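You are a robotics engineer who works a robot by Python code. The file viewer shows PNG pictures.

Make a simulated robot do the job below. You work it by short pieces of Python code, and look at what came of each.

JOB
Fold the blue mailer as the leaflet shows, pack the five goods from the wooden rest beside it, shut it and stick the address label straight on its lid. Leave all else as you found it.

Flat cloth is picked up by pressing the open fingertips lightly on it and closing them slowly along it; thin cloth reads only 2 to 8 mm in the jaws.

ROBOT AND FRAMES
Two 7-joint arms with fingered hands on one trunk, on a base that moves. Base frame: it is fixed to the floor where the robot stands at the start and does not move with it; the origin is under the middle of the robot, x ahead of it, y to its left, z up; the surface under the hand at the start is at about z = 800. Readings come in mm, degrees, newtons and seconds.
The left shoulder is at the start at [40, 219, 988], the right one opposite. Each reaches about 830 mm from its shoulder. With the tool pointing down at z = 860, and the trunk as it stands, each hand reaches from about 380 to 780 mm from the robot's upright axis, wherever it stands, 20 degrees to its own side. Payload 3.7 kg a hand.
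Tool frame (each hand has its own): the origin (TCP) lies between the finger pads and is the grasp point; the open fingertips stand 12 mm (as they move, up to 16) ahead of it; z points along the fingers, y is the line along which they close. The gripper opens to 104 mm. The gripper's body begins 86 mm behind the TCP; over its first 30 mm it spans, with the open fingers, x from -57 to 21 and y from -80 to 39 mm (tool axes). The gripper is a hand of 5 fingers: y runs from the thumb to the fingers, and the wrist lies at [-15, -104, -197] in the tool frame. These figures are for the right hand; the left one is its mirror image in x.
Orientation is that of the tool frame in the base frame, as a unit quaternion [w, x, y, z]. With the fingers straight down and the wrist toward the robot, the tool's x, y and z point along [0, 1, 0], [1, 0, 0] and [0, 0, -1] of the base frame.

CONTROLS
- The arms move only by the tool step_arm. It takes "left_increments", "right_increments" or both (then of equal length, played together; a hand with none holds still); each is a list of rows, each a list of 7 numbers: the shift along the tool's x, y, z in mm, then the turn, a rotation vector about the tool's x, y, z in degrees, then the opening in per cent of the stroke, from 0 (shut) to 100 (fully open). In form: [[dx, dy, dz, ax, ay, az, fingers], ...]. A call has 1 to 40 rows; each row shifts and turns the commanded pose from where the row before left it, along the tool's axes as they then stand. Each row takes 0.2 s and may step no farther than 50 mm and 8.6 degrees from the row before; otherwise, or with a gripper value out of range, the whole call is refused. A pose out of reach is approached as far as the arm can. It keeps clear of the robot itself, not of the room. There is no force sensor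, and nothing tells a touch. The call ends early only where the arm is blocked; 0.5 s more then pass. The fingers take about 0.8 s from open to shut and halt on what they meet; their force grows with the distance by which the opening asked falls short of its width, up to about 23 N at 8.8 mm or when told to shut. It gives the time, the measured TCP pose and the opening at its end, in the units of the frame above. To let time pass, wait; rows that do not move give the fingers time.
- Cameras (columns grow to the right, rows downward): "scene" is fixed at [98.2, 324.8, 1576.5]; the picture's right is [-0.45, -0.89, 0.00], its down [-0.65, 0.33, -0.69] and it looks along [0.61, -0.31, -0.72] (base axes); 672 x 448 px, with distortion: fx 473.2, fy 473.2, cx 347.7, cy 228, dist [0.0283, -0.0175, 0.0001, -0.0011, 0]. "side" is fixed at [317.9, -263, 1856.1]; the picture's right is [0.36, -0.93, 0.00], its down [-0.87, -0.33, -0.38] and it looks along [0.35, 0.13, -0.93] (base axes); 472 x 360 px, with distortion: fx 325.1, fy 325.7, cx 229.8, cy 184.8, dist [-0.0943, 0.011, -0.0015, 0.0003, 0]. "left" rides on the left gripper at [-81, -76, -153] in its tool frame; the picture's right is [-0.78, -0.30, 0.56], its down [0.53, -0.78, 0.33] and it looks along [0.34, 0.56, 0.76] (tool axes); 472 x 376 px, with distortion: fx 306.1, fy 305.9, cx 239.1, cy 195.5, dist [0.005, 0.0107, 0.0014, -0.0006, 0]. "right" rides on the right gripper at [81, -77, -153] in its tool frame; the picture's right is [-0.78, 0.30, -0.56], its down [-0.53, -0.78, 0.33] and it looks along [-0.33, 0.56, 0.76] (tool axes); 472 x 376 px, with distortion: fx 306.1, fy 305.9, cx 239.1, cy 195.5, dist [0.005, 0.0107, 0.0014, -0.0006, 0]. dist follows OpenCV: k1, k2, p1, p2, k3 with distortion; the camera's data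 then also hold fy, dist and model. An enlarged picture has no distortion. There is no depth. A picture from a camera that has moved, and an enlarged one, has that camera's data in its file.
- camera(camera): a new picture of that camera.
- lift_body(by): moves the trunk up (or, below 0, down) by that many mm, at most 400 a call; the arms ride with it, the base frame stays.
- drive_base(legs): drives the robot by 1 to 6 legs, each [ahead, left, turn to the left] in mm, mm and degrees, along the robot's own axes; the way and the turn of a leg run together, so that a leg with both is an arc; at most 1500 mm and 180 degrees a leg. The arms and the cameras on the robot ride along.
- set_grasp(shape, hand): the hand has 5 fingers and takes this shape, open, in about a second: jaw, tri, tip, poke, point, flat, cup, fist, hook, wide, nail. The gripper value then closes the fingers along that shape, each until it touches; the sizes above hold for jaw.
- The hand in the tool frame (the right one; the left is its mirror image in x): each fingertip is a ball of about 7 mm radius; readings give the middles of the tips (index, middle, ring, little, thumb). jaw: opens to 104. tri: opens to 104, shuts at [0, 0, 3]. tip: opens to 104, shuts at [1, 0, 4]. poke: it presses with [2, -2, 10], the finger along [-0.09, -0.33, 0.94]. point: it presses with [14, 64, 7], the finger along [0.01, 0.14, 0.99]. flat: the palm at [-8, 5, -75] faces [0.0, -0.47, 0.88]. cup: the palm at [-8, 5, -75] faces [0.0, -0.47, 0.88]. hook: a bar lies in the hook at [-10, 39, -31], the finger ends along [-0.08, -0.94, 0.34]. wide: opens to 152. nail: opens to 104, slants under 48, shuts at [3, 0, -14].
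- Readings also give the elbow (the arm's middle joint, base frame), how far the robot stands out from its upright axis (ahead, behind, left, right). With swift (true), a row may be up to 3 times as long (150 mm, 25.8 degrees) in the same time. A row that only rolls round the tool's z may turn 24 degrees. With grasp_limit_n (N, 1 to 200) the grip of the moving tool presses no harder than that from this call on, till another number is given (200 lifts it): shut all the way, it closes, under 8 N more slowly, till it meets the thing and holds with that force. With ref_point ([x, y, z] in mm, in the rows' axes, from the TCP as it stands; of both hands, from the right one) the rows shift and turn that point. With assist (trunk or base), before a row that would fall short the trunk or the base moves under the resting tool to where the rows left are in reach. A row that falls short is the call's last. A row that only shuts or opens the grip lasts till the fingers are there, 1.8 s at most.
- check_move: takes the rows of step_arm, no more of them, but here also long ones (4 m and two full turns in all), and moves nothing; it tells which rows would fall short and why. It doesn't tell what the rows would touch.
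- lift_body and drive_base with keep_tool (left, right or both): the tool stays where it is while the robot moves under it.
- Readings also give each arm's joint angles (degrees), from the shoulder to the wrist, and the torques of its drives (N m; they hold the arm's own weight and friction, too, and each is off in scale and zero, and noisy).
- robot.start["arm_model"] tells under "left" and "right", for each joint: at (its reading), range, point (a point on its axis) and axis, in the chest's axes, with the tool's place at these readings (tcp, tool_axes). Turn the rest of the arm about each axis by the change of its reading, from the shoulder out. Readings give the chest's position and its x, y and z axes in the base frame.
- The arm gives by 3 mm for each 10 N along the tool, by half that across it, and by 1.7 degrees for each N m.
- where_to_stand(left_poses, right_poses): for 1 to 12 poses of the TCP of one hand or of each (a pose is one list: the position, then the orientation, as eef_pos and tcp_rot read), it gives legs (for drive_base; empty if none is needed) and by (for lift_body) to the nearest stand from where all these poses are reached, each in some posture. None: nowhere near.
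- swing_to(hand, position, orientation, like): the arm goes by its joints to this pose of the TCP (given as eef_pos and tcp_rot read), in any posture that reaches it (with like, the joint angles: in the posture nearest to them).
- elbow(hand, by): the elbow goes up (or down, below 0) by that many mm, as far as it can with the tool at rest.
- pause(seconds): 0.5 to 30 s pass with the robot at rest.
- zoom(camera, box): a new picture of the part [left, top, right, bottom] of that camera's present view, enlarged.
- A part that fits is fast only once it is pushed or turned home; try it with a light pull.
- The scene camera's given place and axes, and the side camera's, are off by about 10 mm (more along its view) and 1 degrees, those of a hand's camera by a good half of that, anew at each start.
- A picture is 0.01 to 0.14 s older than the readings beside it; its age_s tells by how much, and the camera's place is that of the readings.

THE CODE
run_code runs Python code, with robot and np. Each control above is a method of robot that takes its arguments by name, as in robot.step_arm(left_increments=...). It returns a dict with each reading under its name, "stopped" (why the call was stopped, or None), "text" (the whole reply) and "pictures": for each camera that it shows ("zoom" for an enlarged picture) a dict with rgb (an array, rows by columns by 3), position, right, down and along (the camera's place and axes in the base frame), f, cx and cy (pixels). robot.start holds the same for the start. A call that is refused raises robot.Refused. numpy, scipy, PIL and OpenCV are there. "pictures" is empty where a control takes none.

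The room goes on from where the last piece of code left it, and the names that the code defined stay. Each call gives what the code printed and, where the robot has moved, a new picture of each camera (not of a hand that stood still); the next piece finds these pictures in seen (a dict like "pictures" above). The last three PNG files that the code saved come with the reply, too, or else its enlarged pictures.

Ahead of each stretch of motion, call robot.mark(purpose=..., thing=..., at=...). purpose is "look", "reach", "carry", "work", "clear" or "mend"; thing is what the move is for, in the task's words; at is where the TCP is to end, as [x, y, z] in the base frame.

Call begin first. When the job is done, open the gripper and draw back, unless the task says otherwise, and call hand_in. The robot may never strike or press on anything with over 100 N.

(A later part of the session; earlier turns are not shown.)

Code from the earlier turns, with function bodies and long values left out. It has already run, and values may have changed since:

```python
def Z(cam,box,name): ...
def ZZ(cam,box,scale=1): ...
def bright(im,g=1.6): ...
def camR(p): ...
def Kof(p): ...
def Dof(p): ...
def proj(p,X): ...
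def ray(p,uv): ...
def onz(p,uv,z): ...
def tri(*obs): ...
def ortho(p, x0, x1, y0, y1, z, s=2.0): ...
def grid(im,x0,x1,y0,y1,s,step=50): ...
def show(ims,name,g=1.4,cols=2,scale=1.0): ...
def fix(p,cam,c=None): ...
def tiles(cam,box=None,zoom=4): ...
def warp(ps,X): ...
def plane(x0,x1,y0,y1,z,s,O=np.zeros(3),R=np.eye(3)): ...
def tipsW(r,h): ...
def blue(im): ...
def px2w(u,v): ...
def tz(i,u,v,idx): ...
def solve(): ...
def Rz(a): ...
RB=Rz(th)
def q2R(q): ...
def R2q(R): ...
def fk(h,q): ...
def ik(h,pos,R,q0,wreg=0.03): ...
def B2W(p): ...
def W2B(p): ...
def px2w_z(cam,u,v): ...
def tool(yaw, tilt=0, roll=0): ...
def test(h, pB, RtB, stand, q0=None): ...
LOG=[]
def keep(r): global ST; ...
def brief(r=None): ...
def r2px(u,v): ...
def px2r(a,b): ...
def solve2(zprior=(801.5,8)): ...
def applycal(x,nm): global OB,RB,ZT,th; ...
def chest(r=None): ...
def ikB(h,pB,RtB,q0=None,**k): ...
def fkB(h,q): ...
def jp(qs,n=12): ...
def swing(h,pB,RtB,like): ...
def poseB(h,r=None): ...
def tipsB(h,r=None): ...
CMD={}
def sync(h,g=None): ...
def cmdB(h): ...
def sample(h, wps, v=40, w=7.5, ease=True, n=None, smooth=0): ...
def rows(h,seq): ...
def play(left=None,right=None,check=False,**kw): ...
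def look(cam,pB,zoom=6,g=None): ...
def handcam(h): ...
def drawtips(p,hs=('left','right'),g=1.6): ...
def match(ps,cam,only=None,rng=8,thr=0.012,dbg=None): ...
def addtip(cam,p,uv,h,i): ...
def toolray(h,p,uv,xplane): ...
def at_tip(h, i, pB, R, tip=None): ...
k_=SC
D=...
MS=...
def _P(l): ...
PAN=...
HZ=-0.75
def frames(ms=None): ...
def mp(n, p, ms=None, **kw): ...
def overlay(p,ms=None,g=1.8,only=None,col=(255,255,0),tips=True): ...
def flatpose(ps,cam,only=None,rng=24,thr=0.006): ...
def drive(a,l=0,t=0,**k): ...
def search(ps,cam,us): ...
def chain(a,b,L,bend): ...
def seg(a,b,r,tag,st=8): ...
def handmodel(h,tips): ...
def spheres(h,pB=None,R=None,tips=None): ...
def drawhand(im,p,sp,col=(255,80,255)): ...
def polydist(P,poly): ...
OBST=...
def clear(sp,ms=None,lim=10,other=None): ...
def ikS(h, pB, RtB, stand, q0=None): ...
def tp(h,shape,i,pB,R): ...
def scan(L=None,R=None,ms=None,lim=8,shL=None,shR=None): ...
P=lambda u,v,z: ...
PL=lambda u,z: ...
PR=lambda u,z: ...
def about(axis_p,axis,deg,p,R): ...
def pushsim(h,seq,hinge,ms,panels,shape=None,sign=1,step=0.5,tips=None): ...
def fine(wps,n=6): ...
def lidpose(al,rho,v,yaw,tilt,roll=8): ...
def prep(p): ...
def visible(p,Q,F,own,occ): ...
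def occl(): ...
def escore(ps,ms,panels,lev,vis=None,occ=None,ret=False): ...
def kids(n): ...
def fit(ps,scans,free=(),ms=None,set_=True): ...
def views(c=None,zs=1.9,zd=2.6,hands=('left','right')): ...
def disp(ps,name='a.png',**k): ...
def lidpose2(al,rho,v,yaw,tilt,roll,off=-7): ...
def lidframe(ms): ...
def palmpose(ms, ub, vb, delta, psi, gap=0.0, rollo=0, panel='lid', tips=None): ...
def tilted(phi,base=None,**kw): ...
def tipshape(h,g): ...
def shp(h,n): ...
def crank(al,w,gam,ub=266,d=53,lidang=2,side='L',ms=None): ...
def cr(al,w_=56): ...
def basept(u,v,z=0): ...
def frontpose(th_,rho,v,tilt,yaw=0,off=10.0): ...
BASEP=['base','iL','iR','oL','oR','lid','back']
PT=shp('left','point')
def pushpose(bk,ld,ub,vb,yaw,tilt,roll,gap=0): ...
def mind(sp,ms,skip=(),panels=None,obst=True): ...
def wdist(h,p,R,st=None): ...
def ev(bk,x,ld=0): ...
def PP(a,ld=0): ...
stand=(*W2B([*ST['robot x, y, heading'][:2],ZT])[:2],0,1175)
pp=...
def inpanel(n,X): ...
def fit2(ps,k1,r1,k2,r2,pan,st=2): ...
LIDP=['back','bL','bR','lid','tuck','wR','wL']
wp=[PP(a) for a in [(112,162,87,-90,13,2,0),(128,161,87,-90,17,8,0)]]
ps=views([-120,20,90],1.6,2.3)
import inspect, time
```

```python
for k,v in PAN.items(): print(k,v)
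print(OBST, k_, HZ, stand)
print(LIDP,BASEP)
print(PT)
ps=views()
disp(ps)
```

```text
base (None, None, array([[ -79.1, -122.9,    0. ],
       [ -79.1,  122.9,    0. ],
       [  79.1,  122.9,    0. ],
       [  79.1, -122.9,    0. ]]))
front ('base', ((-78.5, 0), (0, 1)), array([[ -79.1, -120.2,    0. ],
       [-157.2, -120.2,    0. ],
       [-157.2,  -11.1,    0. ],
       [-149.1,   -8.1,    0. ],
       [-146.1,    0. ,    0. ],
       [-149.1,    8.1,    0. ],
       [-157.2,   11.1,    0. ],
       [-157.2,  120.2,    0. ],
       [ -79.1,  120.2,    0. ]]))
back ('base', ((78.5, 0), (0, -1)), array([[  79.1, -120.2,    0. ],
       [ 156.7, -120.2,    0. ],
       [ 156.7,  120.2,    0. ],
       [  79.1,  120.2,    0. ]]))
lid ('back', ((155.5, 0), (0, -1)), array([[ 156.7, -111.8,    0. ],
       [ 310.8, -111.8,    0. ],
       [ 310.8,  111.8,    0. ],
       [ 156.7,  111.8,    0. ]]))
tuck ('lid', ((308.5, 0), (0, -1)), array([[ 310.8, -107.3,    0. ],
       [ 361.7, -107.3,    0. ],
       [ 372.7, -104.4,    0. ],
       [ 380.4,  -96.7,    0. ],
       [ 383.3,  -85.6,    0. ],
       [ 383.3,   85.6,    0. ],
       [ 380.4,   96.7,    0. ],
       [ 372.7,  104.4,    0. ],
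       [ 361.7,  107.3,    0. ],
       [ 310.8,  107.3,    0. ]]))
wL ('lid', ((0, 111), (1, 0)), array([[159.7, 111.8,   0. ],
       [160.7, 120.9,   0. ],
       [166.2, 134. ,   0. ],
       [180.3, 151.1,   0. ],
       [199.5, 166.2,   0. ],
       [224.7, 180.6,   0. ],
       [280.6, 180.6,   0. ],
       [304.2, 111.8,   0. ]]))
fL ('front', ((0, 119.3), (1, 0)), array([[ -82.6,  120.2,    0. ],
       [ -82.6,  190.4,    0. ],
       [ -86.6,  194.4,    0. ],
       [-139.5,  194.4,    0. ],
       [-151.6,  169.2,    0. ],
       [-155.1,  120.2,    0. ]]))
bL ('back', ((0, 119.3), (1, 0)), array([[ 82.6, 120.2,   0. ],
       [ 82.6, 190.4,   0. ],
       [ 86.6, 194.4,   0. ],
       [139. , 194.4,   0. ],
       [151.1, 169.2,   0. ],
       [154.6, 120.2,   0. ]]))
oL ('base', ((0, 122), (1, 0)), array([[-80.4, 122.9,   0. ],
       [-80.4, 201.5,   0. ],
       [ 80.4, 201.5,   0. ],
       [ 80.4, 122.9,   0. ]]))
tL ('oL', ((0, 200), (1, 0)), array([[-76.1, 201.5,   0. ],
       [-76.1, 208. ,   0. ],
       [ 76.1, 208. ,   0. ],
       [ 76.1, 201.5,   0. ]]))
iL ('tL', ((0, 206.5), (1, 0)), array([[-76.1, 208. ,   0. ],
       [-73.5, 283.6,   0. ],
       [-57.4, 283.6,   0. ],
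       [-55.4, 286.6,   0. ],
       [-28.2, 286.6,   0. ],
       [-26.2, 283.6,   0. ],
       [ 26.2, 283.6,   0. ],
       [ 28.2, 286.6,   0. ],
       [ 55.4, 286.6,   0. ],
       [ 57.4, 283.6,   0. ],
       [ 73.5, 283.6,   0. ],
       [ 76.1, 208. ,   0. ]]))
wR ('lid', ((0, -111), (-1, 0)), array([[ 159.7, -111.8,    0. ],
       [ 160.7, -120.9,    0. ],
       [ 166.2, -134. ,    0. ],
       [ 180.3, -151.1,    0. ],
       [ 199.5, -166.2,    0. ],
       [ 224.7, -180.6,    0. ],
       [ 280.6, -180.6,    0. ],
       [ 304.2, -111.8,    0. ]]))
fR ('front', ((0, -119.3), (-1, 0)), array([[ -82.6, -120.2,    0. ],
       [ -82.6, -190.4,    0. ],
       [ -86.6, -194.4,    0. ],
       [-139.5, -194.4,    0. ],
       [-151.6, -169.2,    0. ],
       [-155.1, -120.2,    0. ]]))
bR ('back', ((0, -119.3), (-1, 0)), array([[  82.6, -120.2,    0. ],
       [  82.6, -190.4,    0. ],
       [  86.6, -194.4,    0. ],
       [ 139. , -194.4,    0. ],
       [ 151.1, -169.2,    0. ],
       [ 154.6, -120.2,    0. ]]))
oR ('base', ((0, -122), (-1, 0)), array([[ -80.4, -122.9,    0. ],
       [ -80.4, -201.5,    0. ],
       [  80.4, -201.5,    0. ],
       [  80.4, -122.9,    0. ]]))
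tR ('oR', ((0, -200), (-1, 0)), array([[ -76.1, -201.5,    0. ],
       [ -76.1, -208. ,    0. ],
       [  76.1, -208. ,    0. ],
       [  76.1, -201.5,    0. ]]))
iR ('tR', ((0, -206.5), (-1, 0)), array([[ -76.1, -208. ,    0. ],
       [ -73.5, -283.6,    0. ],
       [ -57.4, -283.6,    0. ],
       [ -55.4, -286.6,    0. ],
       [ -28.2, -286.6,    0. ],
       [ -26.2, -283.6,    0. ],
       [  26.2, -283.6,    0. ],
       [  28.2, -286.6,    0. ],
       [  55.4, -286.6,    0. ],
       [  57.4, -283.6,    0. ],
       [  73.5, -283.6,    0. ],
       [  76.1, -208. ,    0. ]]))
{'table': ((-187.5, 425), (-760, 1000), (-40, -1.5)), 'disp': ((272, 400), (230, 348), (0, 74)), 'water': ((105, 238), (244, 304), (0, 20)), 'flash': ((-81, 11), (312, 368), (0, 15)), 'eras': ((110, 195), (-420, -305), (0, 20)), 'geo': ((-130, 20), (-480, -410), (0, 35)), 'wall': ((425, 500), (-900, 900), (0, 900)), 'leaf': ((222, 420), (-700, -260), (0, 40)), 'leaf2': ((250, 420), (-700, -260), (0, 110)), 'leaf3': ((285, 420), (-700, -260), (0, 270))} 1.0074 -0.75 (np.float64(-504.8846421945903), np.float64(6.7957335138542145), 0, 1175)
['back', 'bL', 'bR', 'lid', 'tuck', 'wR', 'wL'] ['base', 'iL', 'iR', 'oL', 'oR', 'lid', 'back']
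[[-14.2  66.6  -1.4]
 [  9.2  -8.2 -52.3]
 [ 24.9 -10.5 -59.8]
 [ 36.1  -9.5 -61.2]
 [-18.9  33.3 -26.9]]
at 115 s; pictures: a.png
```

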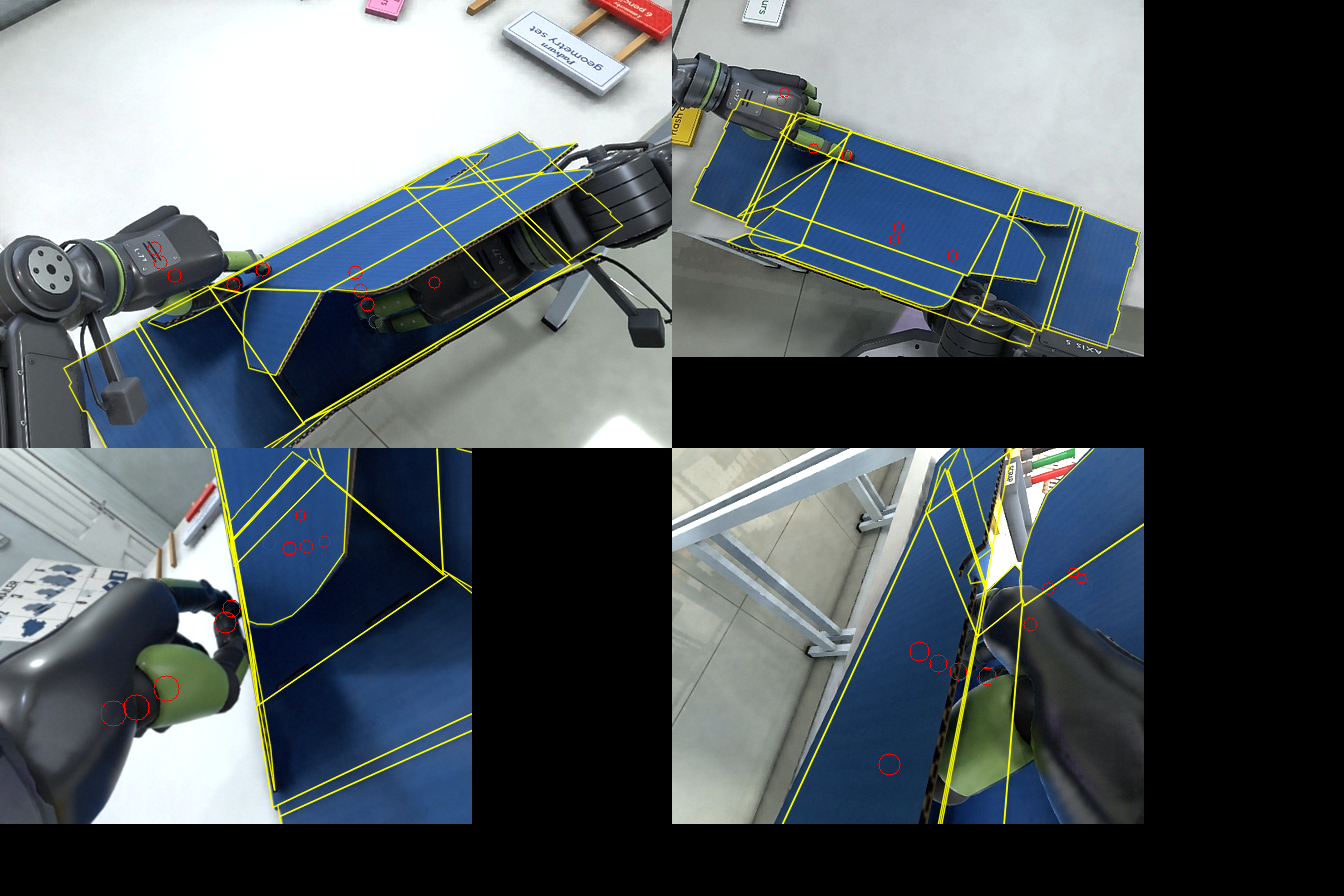

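```python
wp=[PP((141,160,87,-90,20,10,0))]
print(wp[0][0],poseB('left')[0])
s=sample('left',wp,v=8,w=3)
print(len(s)); print(clear(spheres('left',wp[0][0],wp[0][1]),{**MS,'back':141,'lid':-12},8,spheres('right')))
print(clear(spheres('right'),{**MS,'back':141,'lid':-12},8))
robot.mark(purpose='work',thing='back wall of the mailer',at=B2W(wp[0][0]).tolist())
play(left=s); brief()
ps=views(); fit2(ps,'back',(128,146),'lid',(-24,0),LIDP); fit(ps,{},free=('back','lid','tuck','u','v','a')); disp(ps)
```

```text
[-62.9 147.   34.4] [-48.9 147.7  49.6]
4
{'back:i3': -1.9, 'lid:i2': 5.3, 'lid:i3': -2.3, 'wL:t3': 7.5}
{'base:i3': 0.1, 'base:t3': -1.1, 'lid:r1': 7.0, 'lid:l1': -10.0, 'lid:l2': -3.5, 'lid:l3': 4.6, 'lid:palm': -16.5, 'lid:ring': -15.9, 'lid:wrist': -8.3, 'tuck:ring': -14.6, 'tuck:wrist': -22.8, 'wR:palm': 3.4, 'wR:ring': -13.9, 'wR:wrist': -4.3, 'table:t3': 0.4}
left at [-60.6 149.6  37.1] err [2.3 2.6 2.7] ang [-0.6  0.1  0.7] gap 95.9
left B [-60.6 149.6  37.1] gap 95.9 point q [34.0, 46.0, -42.0, 91.0, 109.0, -66.0, -84.0] tq [7.06, 4.27, 0.23, 2.69, 0.33, -1.45, -0.04]
right B [-160.  -17.   14.] gap 63.0 jaw q [35.0, 40.0, -76.0, 131.0, 15.0, -58.0, -2.0] tq [4.09, 1.98, -1.12, -0.41, 1.31, -0.41, 0.64]
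t 115.9 base [55.8, -129.6, 11.1] chest [62.1, -131.2, 1176.3]
{'back': 134.0, 'lid': -7.0, 'tuck': -3.0, 'u': -122.2, 'v': np.float64(5.5), 'a': -9.3}
at 116 s; pictures: scene, left, side, a.png
```

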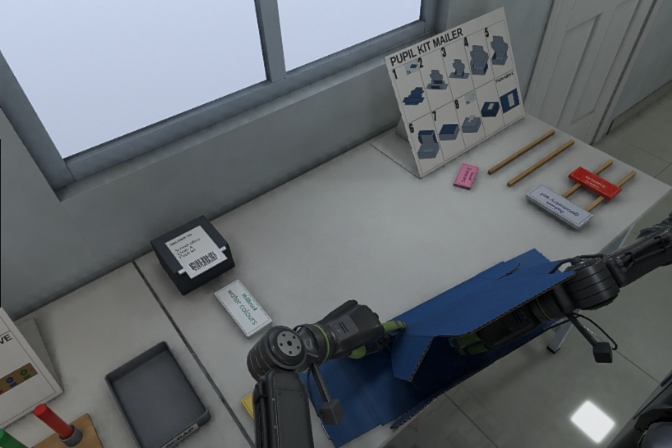

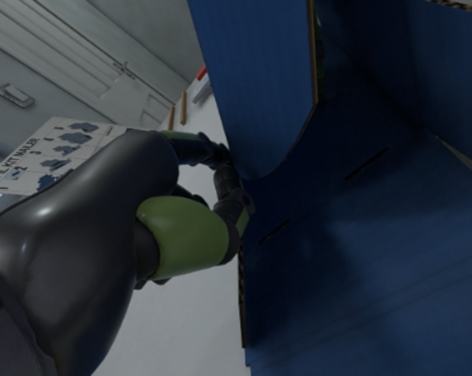

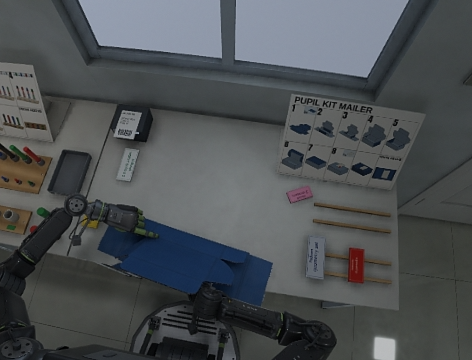

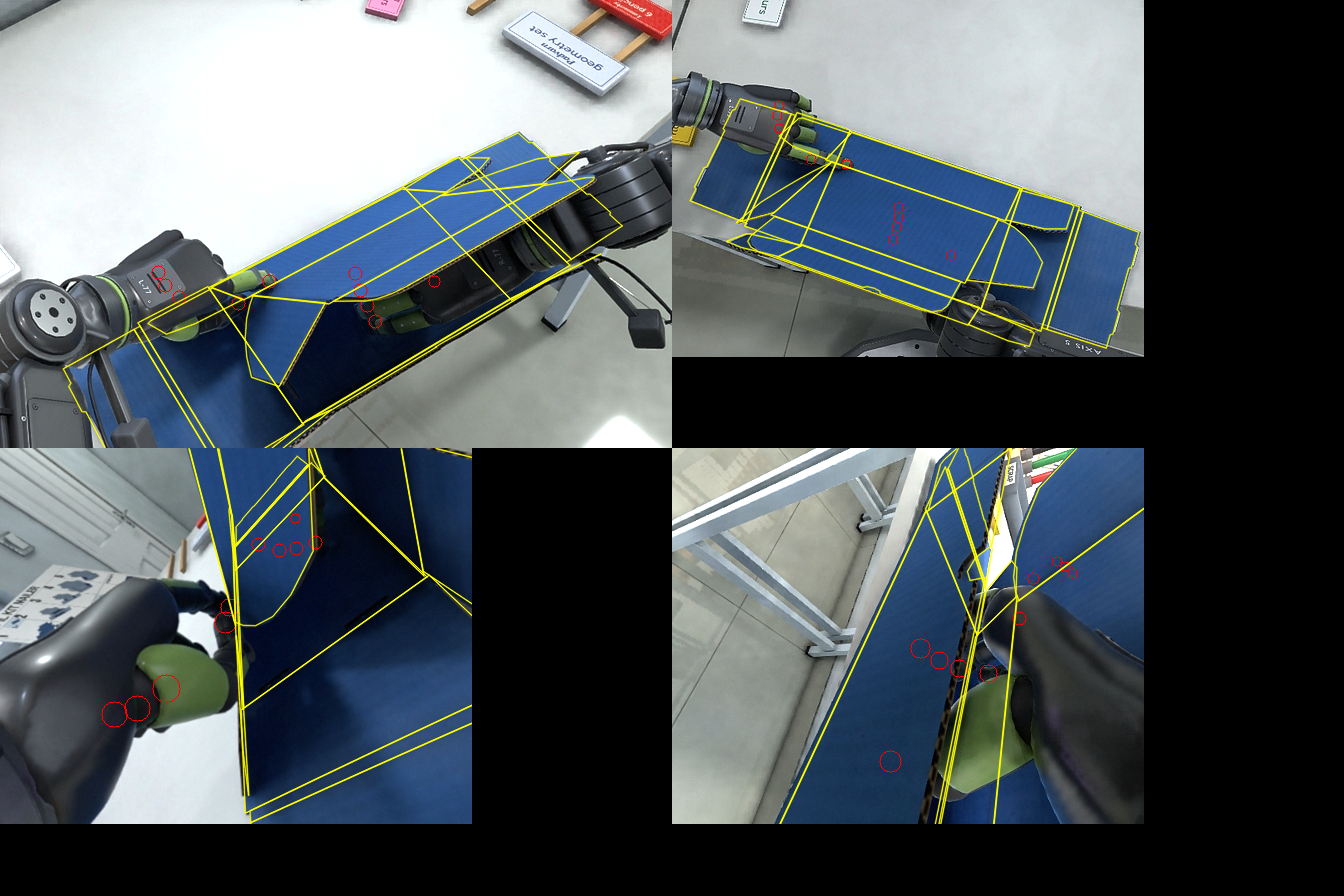

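```python
def rd():
    return (poseB('left')[0]-cmdB('left')[0]).round(2), np.array(ST['left_fingertips'])[0], np.array(ST['left_joint torques']) if 'left_joint torques' in ST else None
print([k for k in ST])
print(rd())
for i in range(2):
    keep(robot.pause(seconds=3)); print(rd()); brief()
for j in robot.start['arm_model']['right']['joints'] if 'joints' in robot.start['arm_model']['right'] else [robot.start['arm_model']['right']]: print(j)
```

```text
['stopped', 't', 'left_eef_pos', 'left_tcp_rot', 'left_finger_gap', 'left_shape', 'left_fingertips', 'left_joint angles', 'left_joint torques', 'left_elbow', 'right_eef_pos', 'right_tcp_rot', 'right_finger_gap', 'right_shape', 'right_fingertips', 'right_joint angles', 'right_joint torques', 'right_elbow', "left joints allow a turn about the tool's z of", 'trunk travel left (down, up)', 'robot x, y, heading', 'stands out', 'chest position', 'chest axes']
(array([2.3, 2.6, 2.7]), array([-12. ,  64.4,  -0.4]), array([ 7.1,  4.3,  0.2,  2.7,  0.3, -1.4, -0. ]))
(array([3.5, 1.2, 1.1]), array([-14.1,  62.6,   0. ]), array([ 6.6,  5. , -0.1,  2.9,  0.3, -2. , -0.1]))
left B [-59.5 148.3  35.5] gap 0.0 point q [34.0, 46.0, -42.0, 91.0, 109.0, -65.0, -83.0] tq [6.59, 5.02, -0.08, 2.86, 0.27, -2.04, -0.07]
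right B [-160.3  -17.3   13.5] gap 61.4 jaw q [34.0, 40.0, -76.0, 131.0, 15.0, -58.0, -1.0] tq [4.25, 1.99, -0.29, 0.08, 1.0, -0.34, 0.57]
t 118.9 base [55.8, -129.6, 11.1] chest [62.2, -131.6, 1176.3]
(array([3.5, 1.2, 1. ]), array([-14.1,  61.8,   0. ]), array([ 6.3,  5.2, -0.3,  3.3,  0.3, -2. , -0.1]))
left B [-59.5 148.3  35.4] gap 0.0 point q [34.0, 46.0, -42.0, 91.0, 109.0, -65.0, -83.0] tq [6.27, 5.19, -0.27, 3.3, 0.33, -2.01, -0.09]
right B [-160.6  -18.8   13.3] gap 62.9 jaw q [34.0, 40.0, -76.0, 131.0, 15.0, -58.0, -2.0] tq [5.04, 1.24, -0.65, 0.44, 0.98, -0.73, 0.58]
t 121.9 base [55.8, -129.6, 11.1] chest [61.4, -132.1, 1177.0]
{'at': [102.8, 25.8, -65.7, 91.72, -111.87, 102.9, -121.26], 'range': [[-66.0, 170.0], [-23.0, 147.0], [-147.0, 147.0], [2.0, 144.0], [-164.0, 164.0], [-115.0, 115.0], [-172.0, 172.0]], 'point': [[38.3, -151.5, 0.5], [38.3, -220.0, 0.5], [121.9, -261.4, 19.5], [322.6, -341.7, 73.9], [365.5, -271.9, 123.6], [418.9, -106.1, 219.9], [452.1, -106.0, 176.1]], 'axis': [[0.0, -1.0, -0.0009], [0.2232, 0.0008, -0.9748], [0.8776, -0.4354, 0.2006], [-0.378, -0.3712, 0.8482], [0.2684, 0.8329, 0.4841], [-0.6815, 0.5193, -0.5156], [0.6037, 0.0007, -0.7972]], 'slides': [False, False, False, False, False, False, False], 'tcp': [523.8, -90.9, 22.9], 'tool_axes': [[-0.0001, 1.0, 0.0008], [1.0, 0.0001, 0.0023], [0.0023, 0.0008, -1.0]]}
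at 122 s; pictures: scene, left, side
```

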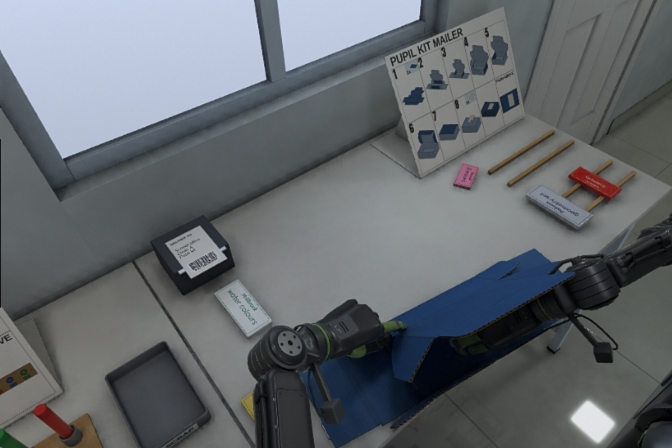

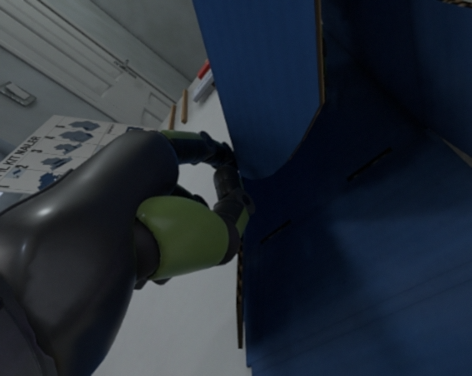

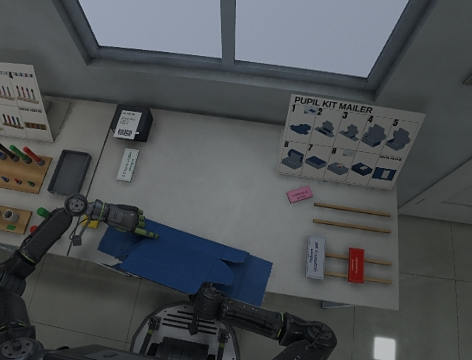

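```python
for s in LOG[-5:]: print(s['t'],s['left_finger_gap'],np.array(s['left_fingertips']).round(1).tolist())
ps=views(); fit2(ps,'back',(128,146),'lid',(-24,0),LIDP); fit(ps,{},free=('back','lid','tuck','u','v','a','bL','bR')); disp(ps)
```

```text
112.9 0.3 [[-12.9, 63.8, -1.1], [10.2, -7.1, -57.3], [25.1, -11.0, -63.2], [36.7, -8.9, -67.0], [-17.2, 30.8, -27.0]]
114.6 95.9 [[-13.5, 61.5, -0.3], [10.2, -7.1, -57.3], [25.1, -11.0, -63.2], [36.7, -8.9, -67.0], [-17.2, 30.8, -27.0]]
115.9 95.9 [[-12.0, 64.4, -0.4], [10.2, -7.1, -57.3], [25.1, -11.0, -63.2], [36.7, -8.9, -67.0], [-17.2, 30.8, -27.0]]
118.9 0.0 [[-14.1, 62.6, 0.0], [10.2, -7.1, -57.3], [25.1, -11.0, -63.2], [36.7, -8.9, -67.0], [-17.2, 30.8, -27.0]]
121.9 0.0 [[-14.1, 61.8, 0.0], [10.2, -7.1, -57.3], [25.1, -11.0, -63.2], [36.7, -8.9, -67.0], [-17.2, 30.8, -27.0]]
{'back': 134.0, 'lid': -6.0, 'tuck': -6.0, 'u': -122.9, 'v': np.float64(5.5), 'a': -9.2, 'bL': -2.8, 'bR': -4.8}
at 122 s; pictures: a.png
```

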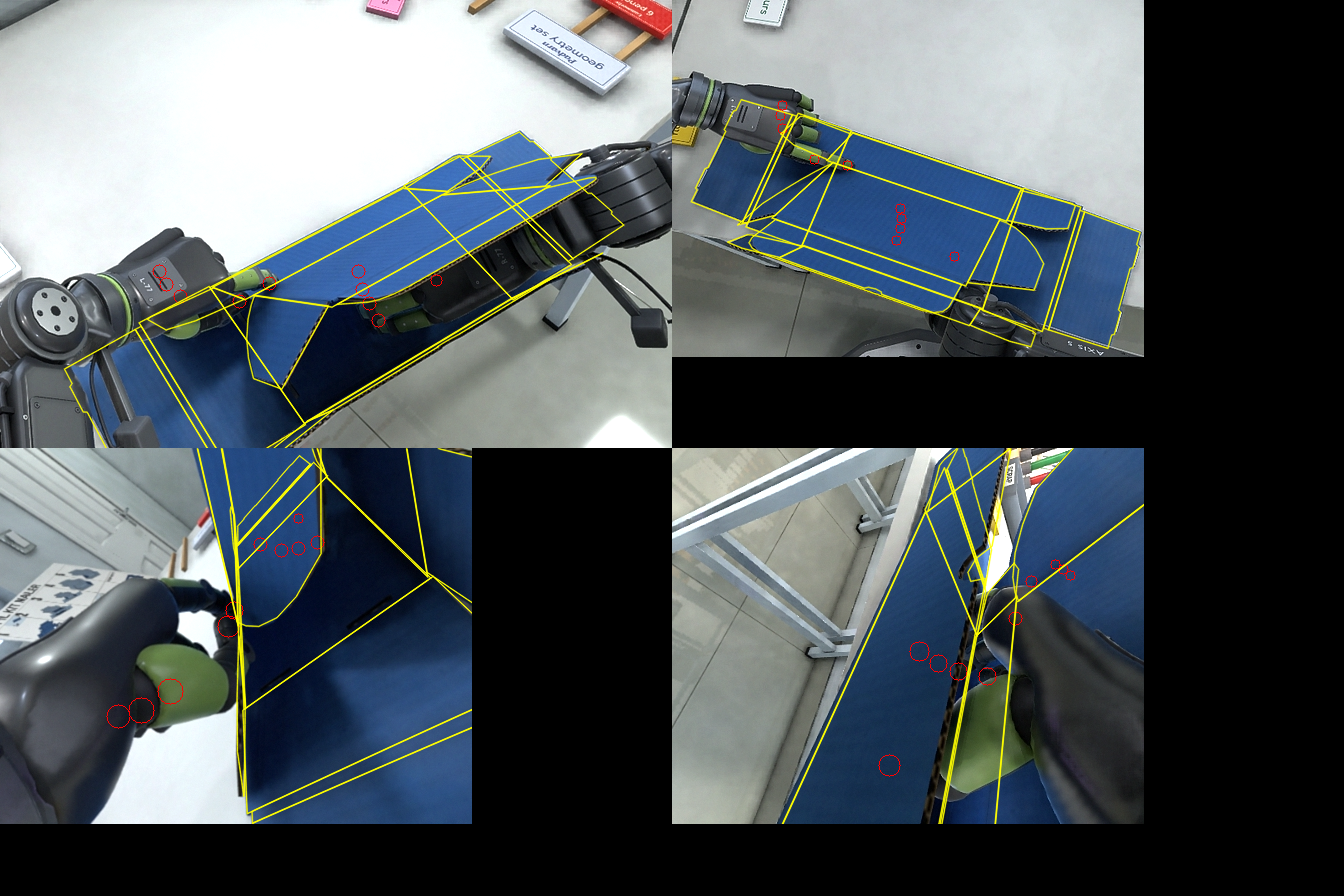

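```python
arc=[(128,161,87,-90,17,8,0),(112,162,87,-90,13,2,0),(98,166,87,-84,12,-8,0),(85,178,88,-68,22,-18,0),(70,190,89,-56,32,-25,2),(60,193,92,-54,34,-24,6)]
wps=[PP(a) for a in arc]
s=sample('left',wps,v=22,w=6,smooth=1)
print(len(s)); 
for w_ in wps: print(w_[0])
play(left=s,check=True)
robot.mark(purpose='work',thing='back wall of the mailer',at=B2W(wps[-1][0]).tolist())
play(left=s); brief()
MS.update(back=66,lid=0,tuck=0)
ps=views(c=[MS['u']+60,MS['v'],90],zs=1.6,zd=2.3); fit2(ps,'back',(56,82),'lid',(-14,8),LIDP); fit(ps,{},free=('back','lid','tuck','u','v','a','bL','bR','wL','wR','front','fL','fR')); disp(ps)
```

```text
12
[-50.4 146.6  49.7]
[-30.1 144.1  63.2]
[-17.8 143.   69.3]
[-15.1 138.1  66.9]
[  5.  126.1  58.7]
[ 25.8 124.   47.9]
every row is in reach
left fingertips at the last pose, as now bent (base frame): [[572.0, 47.0, 888.0], [558.0, 138.0, 885.0], [569.0, 150.0, 883.0], [580.0, 157.0, 882.0], [554.0, 84.0, 893.0]]
left at [ 26.8 125.1  45.5] err [ 1.   1.1 -2.4] ang [-0.1  0.1  0.1] gap 0.0
left B [ 26.8 125.1  45.5] gap 0.0 point q [42.0, 31.0, -39.0, 58.0, 121.0, -71.0, -70.0] tq [13.96, 3.97, 3.39, 3.9, 1.25, -0.25, 0.17]
right B [-160.4  -18.9   13.1] gap 61.3 jaw q [34.0, 40.0, -76.0, 131.0, 15.0, -58.0, -2.0] tq [5.19, 1.49, -0.7, 0.26, 0.94, -0.41, 0.5]
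t 124.6 base [55.8, -129.6, 11.1] chest [61.6, -132.1, 1176.6]
{'back': 74.0, 'lid': -0.8, 'tuck': 1.2, 'u': -123.5, 'v': np.float64(5.5), 'a': -9.4, 'bL': -3.0, 'bR': -3.0, 'wL': 40.2, 'wR': -1.8, 'front': 69.5, 'fL': -8.2, 'fR': -2.0}
at 125 s; pictures: scene, left, side, a.png
```

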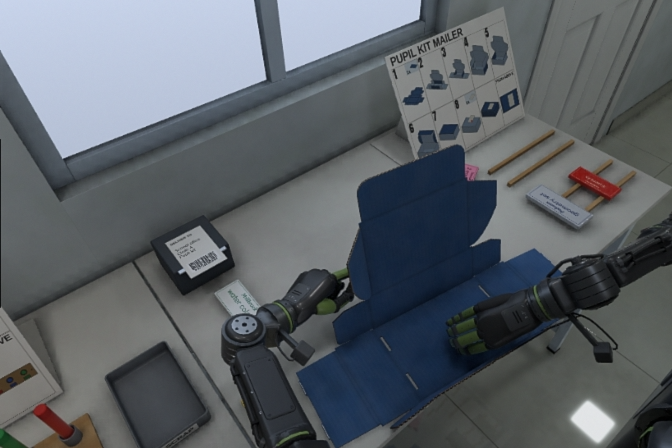

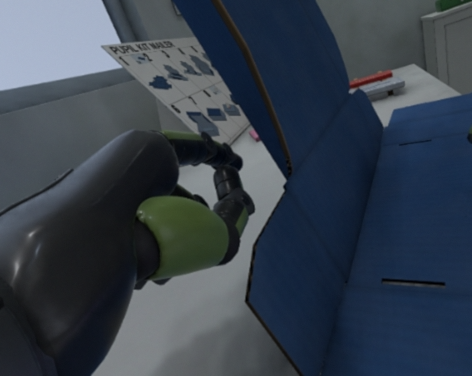

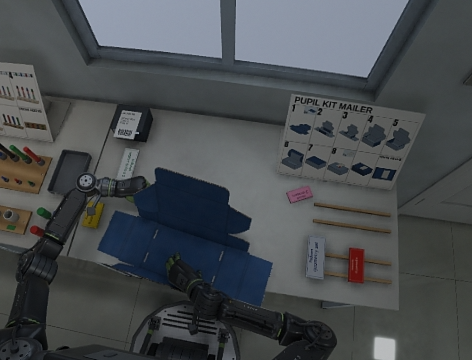

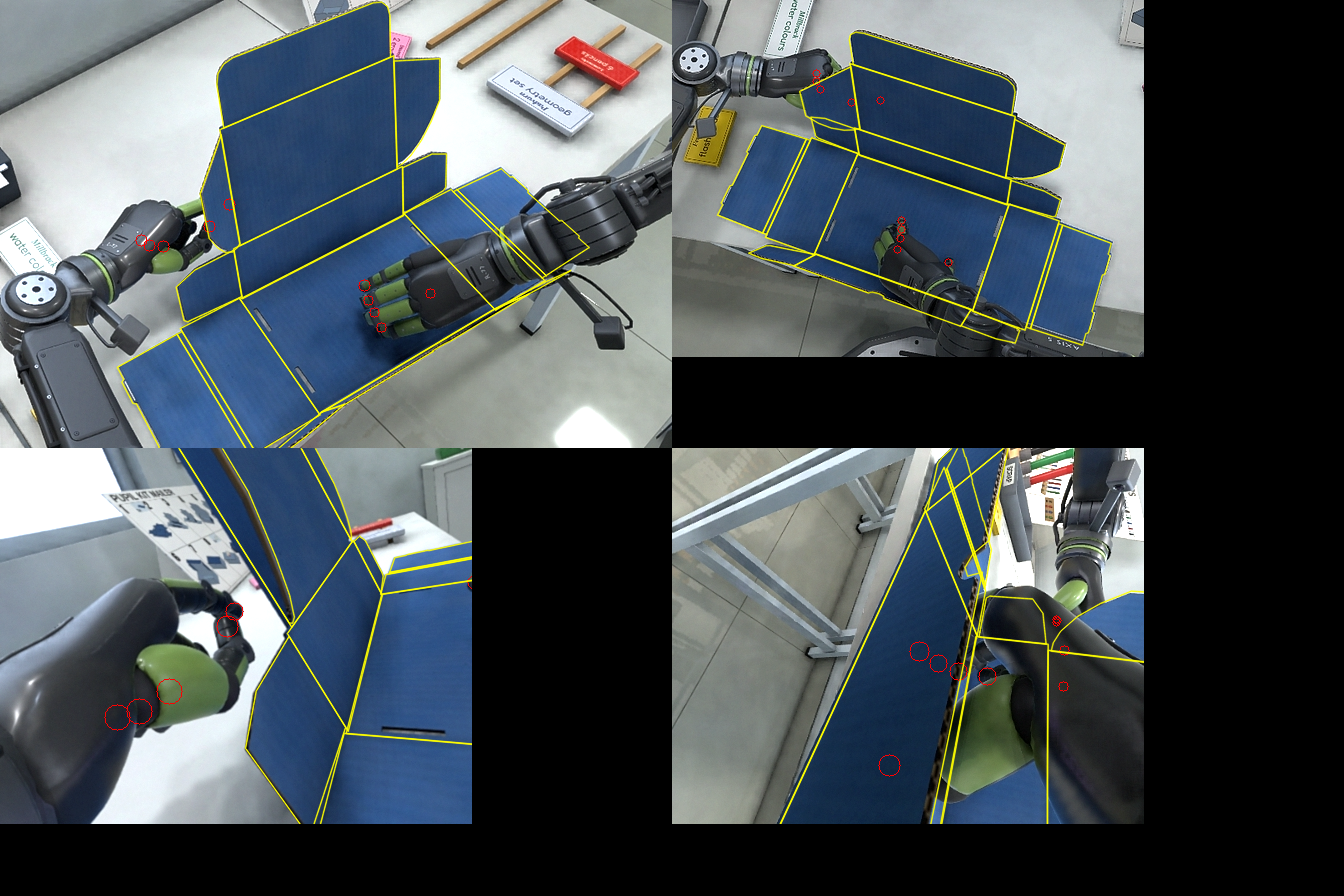

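```python
from scipy.optimize import minimize
def ptips(h): return PT*[1 if h=='left' else -1,1,1]
def earpose(h,ear,phi,s,o,yaw,tilt,roll,gap=0,ms=None):
    m={**(ms or MS),ear:phi}; su=1 if ear[0]=='b' else -1; sv=1 if ear[1]=='L' else -1
    X=mp(ear,(su*(79.1+s),sv*(120.2+o),-8.5-gap),m); R=tool(yaw+m['a'],tilt,roll); return X-R@ptips(h)[0],R,m
def dists(sp,m,panels=None):
    P,r,t=sp; F=frames(m); return {n:polydist((P-F[n][1])@F[n][0],PAN[n][2])-r for n in (panels or F)}
def obstd(sp):
    P,r,t=sp; out=[]
    for n,bx in OBST.items():
        lo=np.array([b[0] for b in bx]);hi=np.array([b[1] for b in bx]); out.append(np.linalg.norm(np.maximum(0,np.maximum(lo-P,P-hi)),axis=1)-r)
    return np.min(out,0)
def earcost(x,h,ear,phi,prev,other,gap=0,ms=None,st=None):
    p,R,m=earpose(h,ear,phi,*x,gap=gap,ms=ms); sp=spheres(h,p,R,ptips(h)); c=0
    for n,d in dists(sp,m).items():
        if n==ear: c+=np.sum(np.maximum(0,np.where([t=='i3' for t in sp[2]],-0.5,3)-d)**2)
        else: c+=np.sum(np.maximum(0,12-d)**2)*0.5
    c+=np.sum(np.maximum(0,14-obstd(sp))**2)
    if other is not None:
        d=np.linalg.norm(sp[0][:,None]-other[0][None],axis=2)-sp[1][:,None]-other[1][None]; c+=np.sum(np.maximum(0,18-d)**2)
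    c+=((x[0]-40)/5)**2+((x[1]-53)/3)**2+np.sum(((x[2:]-prev[2:])/5)**2)+((x[3]-15)/15)**2+(x[4]/15)**2
    w=wdist(h,p,R,st); c+=(max(0,260-w)/5)**2+(max(0,w-575)/5)**2
    return c
def earplan(h,ear,phis,x0,other,ms=None,st=None):
    x=np.array(x0,float); out=[]
    for phi in phis:
        r=minimize(earcost,x,args=(h,ear,phi,x.copy(),other,0,ms,st),method='Powell',options=dict(maxfev=400,xtol=0.3,ftol=0.01)); x=r.x
        p,R,m=earpose(h,ear,phi,*x,ms=ms); sp=spheres(h,p,R,ptips(h))
        print(phi,x.round(0),round(r.fun,1),p.round(0),int(wdist(h,p,R,st)),clear(sp,m,9,other)); out.append((phi,x.copy()))
    return out
t0=time.time()
oth=spheres('right')
PB=earplan('left','bL',[-5,20,45,70,95,120,145],[40,53,-80,20,-15],oth); print(time.time()-t0)
```

```text
-5 [ 59.  56. -73.  15. -13.] 22.2 [ 17. 226.  31.] 577 {'bL:i2': 1.8, 'bL:i3': -1.3}
20 [ 56.  56. -74.  17. -17.] 14.8 [ -7. 228.  32.] 573 {'bL:i2': 1.7, 'bL:i3': -0.5}
45 [ 40.  53. -74.  19. -19.] 2.3 [-32. 219.  20.] 562 {'bL:i2': 2.4, 'bL:i3': -0.5}
70 [ 40.  53. -74.  19. -17.] 1.5 [-49. 204.  24.] 534 {'bL:i2': 3.3, 'bL:i3': -0.5}
95 [ 40.  53. -74.  18. -15.] 1.2 [-59. 184.  27.] 513 {'bL:i2': 3.6, 'bL:i3': -0.5}
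120 [ 40.  53. -74.  18. -13.] 1.0 [-59. 161.  26.] 503 {'bL:i2': 3.4, 'bL:i3': -0.5}
145 [ 37.  53. -71.  22. -11.] 2.7 [-54. 139.  16.] 495 {'bL:i2': 4.0, 'bL:i3': -0.5}
7.402416706085205
at 125 s; pictures: none, as the robot has not moved
```

```python
KB=[(-3,(56,58,-72,16,-14),10),(20,(52,58,-72,16,-14),0),(45,(42,58,-72,16,-14),0),(70,(34,58,-72,14,-14),0),(95,(28,59,-72,12,-12),0),(120,(24,60,-72,11,-10),0),(136,(23,60,-72,11,-10),0),(152,(23,60,-72,11,-10),0)]
def EP(h,ear,k,ms=None): p,R,m=earpose(h,ear,k[0],*k[1],gap=k[2],ms=ms); return (p,R,100)
for k in KB:
    p,R,m=earpose('left','bL',k[0],*k[1],gap=k[2]); print(k[0],p.round(0),(p+R@PT[0]).round(0),int(wdist('left',p,R)),clear(spheres('left',p,R,PT),m,9,oth))
w0=EP('left','bL',KB[0]); pre=(w0[0]+[22,-45,4],tool(-64+MS['a'],22,-18),100)
sB=sample('left',[pre]+[EP('left','bL',k) for k in KB],v=30,w=6,smooth=1)
sim=pushsim('left',fine([cmdB('left')]+sB,2),'bL',MS,['bL'],tips=PT)
for (m,t),(p,R,g) in list(zip(sim,fine([cmdB('left')]+sB,2)))[1::2]: print(round(m['bL']),t,p.round(0),{k:v for k,v in clear(spheres('left',p,R,PT),m,8,oth).items() if not k.startswith('bL')})
def earcost(x,h,ear,phi,prev,other,gap=0,ms=None,st=None):
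    p,R,m=earpose(h,ear,phi,*x,gap=gap,ms=ms); sp=spheres(h,p,R,ptips(h)); c=0
    for n,d in dists(sp,m).items():
        if n==ear: c+=np.sum(np.maximum(0,np.where([t=='i3' for t in sp[2]],-0.5,3)-d)**2)
        else: c+=np.sum(np.maximum(0,12-d)**2)*0.5
    c+=np.sum(np.maximum(0,14-obstd(sp))**2)
    if other is not None:
        d=np.linalg.norm(sp[0][:,None]-other[0][None],axis=2)-sp[1][:,None]-other[1][None]; c+=np.sum(np.maximum(0,18-d)**2)
    c+=((x[0]-np.interp(phi,[30,110],[45,23]))/np.interp(phi,[30,110],[8,2]))**2+((x[1]-59)/3)**2+np.sum(((x[2:]-prev[2:])/5)**2)+((x[3]-12)/15)**2+(x[4]/15)**2
    w=wdist(h,p,R,st); c+=(max(0,260-w)/5)**2+(max(0,w-575)/5)**2
    return c
PF=earplan('left','fL',[-8,20,45,70,95,120,150],[50,58,-60,12,10],oth,ms={**MS,'bL':74})
```

```text
-3 [ 22. 226.  24.] [ 18. 162.  47.] 585 {'bL:i2': 8.1, 'bL:i3': 8.7}
20 [-10. 231.  30.] [-14. 167.  53.] 555 {'bL:i2': -0.6, 'bL:i3': -0.5}
45 [-37. 225.  26.] [-41. 161.  49.] 531 {'bL:i2': 0.7, 'bL:i3': -0.5}
70 [-58. 209.  25.] [-61. 145.  46.] 506 {'bL:i2': 1.8, 'bL:i3': -0.5}
95 [-70. 187.  25.] [-74. 122.  43.] 480 {'bL:i2': 1.9, 'bL:i3': -0.5}
120 [-72. 162.  21.] [-76.  96.  38.] 467 {'bL:i2': 1.9, 'bL:i3': -0.5}
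136 [-67. 146.  18.] [-71.  80.  34.] 471 {'wL:r1': 8.9, 'bL:i2': 1.8, 'bL:i3': -0.5}
152 [-57. 133.  15.] [-61.  67.  31.] 479 {'wL:m1': 7.2, 'wL:r1': 0.5, 'wL:palm': 1.6, 'bL:i2': 1.4, 'bL:i3': -0.5}
-3  [ 30. 138.  43.] {}
-3  [ 37. 158.  36.] {}
-3  [ 39. 181.  30.] {}
-3  [ 30. 205.  27.] {}
0 bL:i2[152, 178, -9] [ 11. 223.  27.] {}
26 bL:i2[146, 179, -10] [-14. 227.  28.] {}
53 bL:i3[120, 174, -8] [-41. 218.  27.] {}
82 bL:i3[111, 174, -9] [-60. 198.  25.] {}
111 bL:i3[105, 175, -8] [-68. 172.  22.] {}
136 bL:i3[103, 177, -8] [-65. 149.  18.] {}
152 bL:i3[102, 180, -9] [-57. 133.  15.] {'wL:m1': 7.2, 'wL:r1': 0.5, 'wL:palm': 1.6}
-8 [ 62.  60. -60.  13.  10.] 5.3 [-218.  266.   38.] 297 {'fL:i2': 3.1, 'fL:i3': -1.1}
20 [ 60.  60. -60.  15.  10.] 4.5 [-190.  262.   44.] 312 {'fL:i2': 2.9, 'fL:i3': -1.0}
45 [ 58.  61. -61.  17.   9.] 7.2 [-168.  247.   48.] 326 {'fL:i2': 2.5, 'fL:i3': -0.5}
70 [ 34.  59. -62.  24.   7.] 4.6 [-146.  220.   23.] 368 {'fL:i2': 1.9, 'fL:i3': -0.5}
95 [ 27.  59. -62.  23.   6.] 0.7 [-142.  195.   19.] 364 {'fL:i2': 2.9, 'fL:i3': -0.5}
120 [ 23.  59. -62.  22.   5.] 0.6 [-149.  170.   15.] 353 {'fL:i2': 3.3, 'fL:i3': -0.5}
150 [ 23.  59. -75.  18.  -2.] 9.9 [-156.  150.   11.] 386 {'fL:i2': 5.6, 'fL:i3': -0.5}
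at 125 s; pictures: none, as the robot has not moved
```

```python
KB[-2]=(136,(23,60,-68,13,-13),0); KB[-1]=(150,(23,60,-63,16,-16),0)
for k in KB[-2:]:
    p,R,m=earpose('left','bL',k[0],*k[1],gap=k[2]); print(k[0],p.round(0),clear(spheres('left',p,R,PT),m,9,oth))
sB=sample('left',[pre]+[EP('left','bL',k) for k in KB],v=30,w=6,smooth=1)
play(left=sB,check=True)
robot.mark(purpose='work',thing='back left ear of the mailer',at=B2W(sB[-1][0]).tolist())
play(left=sB); brief()
MS.update(bL=140)
ps=views(c=[MS['u']+30,MS['v']+80,60],zs=2.4,zd=3.2); fit2(ps,'back',(56,82),'bL',(120,156),LIDP); fit(ps,{},free=('back','lid','bL','wL')); disp(ps)
```

```text
136 [-71. 146.  15.] {'bL:i2': 2.2, 'bL:i3': -0.5}
150 [-69. 132.   8.] {'bL:i2': 2.2, 'bL:i3': -0.5}
every row is in reach
left fingertips at the last pose, as now bent (base frame): [[475.0, 24.0, 830.0], [470.0, 112.0, 857.0], [483.0, 123.0, 858.0], [494.0, 129.0, 859.0], [461.0, 59.0, 847.0]]
left at [-69.6 133.1   8.3] err [-1.1  1.   0.2] ang [0.1 0.1 0.1] gap 0.0
left B [-69.6 133.1   8.3] gap 0.0 point q [35.0, 44.0, -47.0, 87.0, 105.0, -62.0, -54.0] tq [11.09, 3.95, 4.28, 3.17, 0.95, 0.16, 0.21]
right B [-160.5  -18.5   13.2] gap 63.1 jaw q [34.0, 40.0, -76.0, 131.0, 15.0, -58.0, -1.0] tq [4.46, 1.55, -0.71, 0.51, 1.01, -0.57, 0.56]
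t 127.5 base [55.8, -129.6, 11.1] chest [61.0, -131.7, 1176.5]
{'back': 72.5, 'lid': -0.2, 'bL': 147.5, 'wL': 40.2}
at 128 s; pictures: scene, left, side, a.png
```

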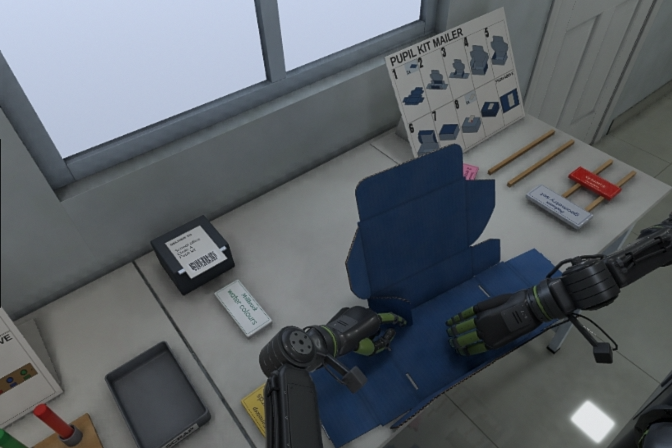

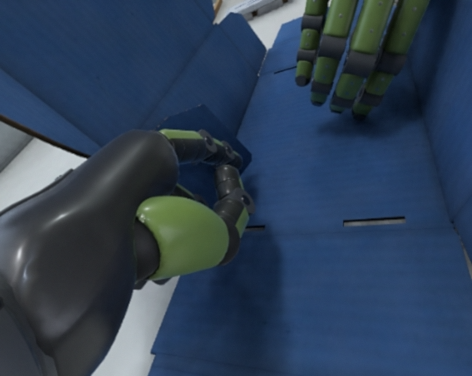

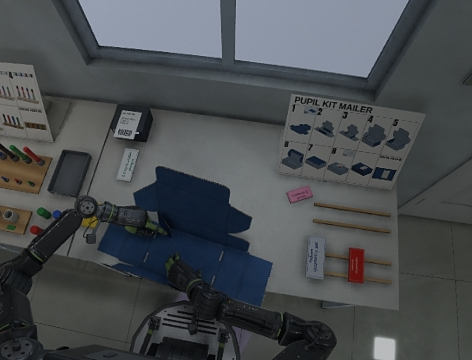

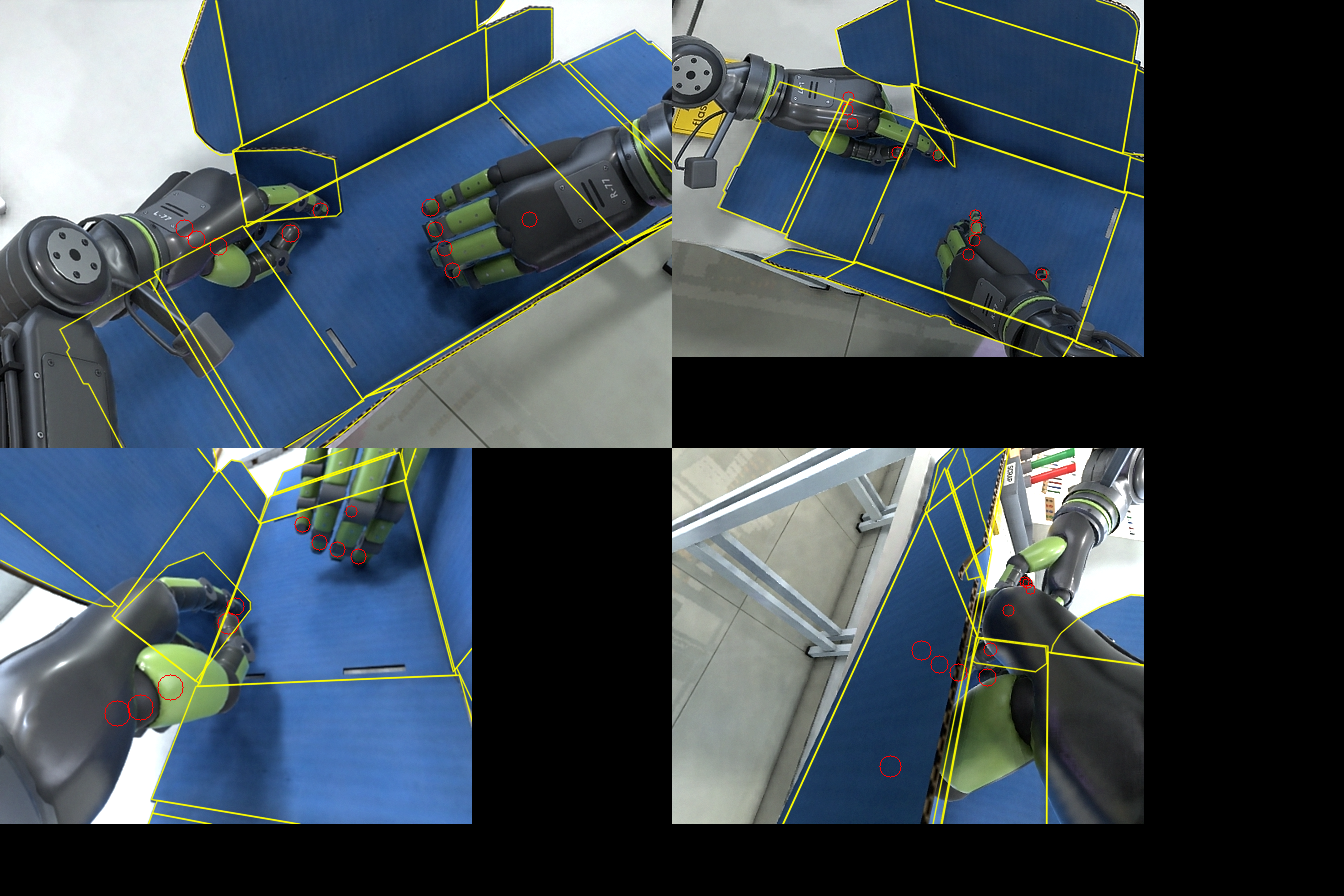

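```python
MS['back']=74
m1={**MS,'bL':75}
KF=[(-8,(60,58,-60,13,10),10),(20,(58,59,-60,15,10),0),(45,(50,60,-61,18,9),0),(70,(36,59,-62,22,7),0),(95,(28,59,-63,21,6),0),(120,(24,59,-66,20,3),0),(136,(23,59,-71,18,0),0),(150,(23,59,-76,17,-2),0)]
back=[EP('left','bL',k) for k in [(125,(24,60,-68,13,-12),0),(97,(28,59,-68,13,-8),0),(68,(36,62,-66,13,-2),4)]]
def TIP(h,pb,yaw,tilt,roll): R=tool(yaw+MS['a'],tilt,roll); return (basept(*pb)-R@ptips(h)[0],R,100)
via=[TIP('left',(-20,192,56),-63,13,4),TIP('left',(-85,216,60),-60,13,10),TIP('left',(-122,208,58),-60,13,10)]
s1=sample('left',back+via,v=34,w=6,smooth=1); 
sv=dict(CMD); import copy
def after(h,seq):
    class C:
        def __enter__(s): s.o=copy.deepcopy(CMD[h]); p,R,g=seq[-1]; CMD[h]=[B2W(p),RB@R,g]
        def __exit__(s,*a): CMD[h]=s.o
    return C()
sA=sample('left',back+via+[EP('left','fL',k) for k in KF],v=32,w=6,smooth=1)
F_=fine([cmdB('left')]+sA,2); sim=pushsim('left',F_,'fL',m1,['fL'],tips=PT)
for (m,t),(p,R,g) in list(zip(sim,F_))[1::2]: print(round(m['fL']),t,p.round(0),int(wdist('left',p,R)),{k:v for k,v in clear(spheres('left',p,R,PT),m,8,oth).items()})
play(left=sA,check=True)
```

```text
-8  [-72. 147.  14.] 470 {'bL:i1': -4.0, 'bL:m1': 3.5, 'bL:m2': 4.5, 'bL:t2': -7.5, 'bL:t3': -5.5}
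-8  [-73. 171.  21.] 462 {'bL:i1': -5.6, 'bL:i2': 1.5, 'bL:t3': -6.5}
-8  [-72. 198.  27.] 449 {'bL:i1': 3.7, 'bL:i2': -9.0, 'bL:i3': -7.5}
-8  [-78. 224.  33.] 431 {}
-8  [-96. 245.  37.] 410 {}
-8  [-121.  264.   40.] 386 {}
-8  [-148.  281.   43.] 361 {}
-8  [-177.  292.   45.] 337 {}
-8  [-204.  292.   43.] 319 {'fL:i3': 6.4}
-4  [-216.  279.   39.] 305 {'fL:i3': 3.1}
4 fL:i3[-147, 180, -8] [-207.  265.   38.] 306 {'fL:i2': 1.9, 'fL:i3': 0.0}
31 fL:i2[-150, 177, -10] [-183.  253.   38.] 321 {'fL:i2': -0.0, 'fL:i3': 1.5}
55 fL:i2[-142, 179, -10] [-161.  235.   34.] 343 {'fL:i2': -0.1, 'fL:i3': -0.1}
82 fL:i3[-114, 175, -9] [-148.  210.   26.] 357 {'fL:i2': 2.6, 'fL:i3': 0.2}
108 fL:i3[-106, 176, -8] [-145.  184.   20.] 363 {'fL:i2': 3.5, 'fL:i3': -0.3}
129 fL:i3[-103, 177, -8] [-148.  166.   16.] 373 {'fL:i2': 4.9, 'fL:i3': -0.0}
143 fL:i3[-102, 178, -9] [-152.  156.   14.] 383 {'fL:i2': 6.0, 'fL:i3': 0.2}
150 fL:i3[-102, 179, -8] [-155.  150.   12.] 388 {'fL:i2': 5.9, 'fL:i3': -0.2}
every row is in reach
left fingertips at the last pose, as now bent (base frame): [[373.0, 20.0, 832.0], [375.0, 108.0, 866.0], [388.0, 116.0, 870.0], [400.0, 120.0, 874.0], [361.0, 57.0, 849.0]]
at 128 s; pictures: scene, side
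```

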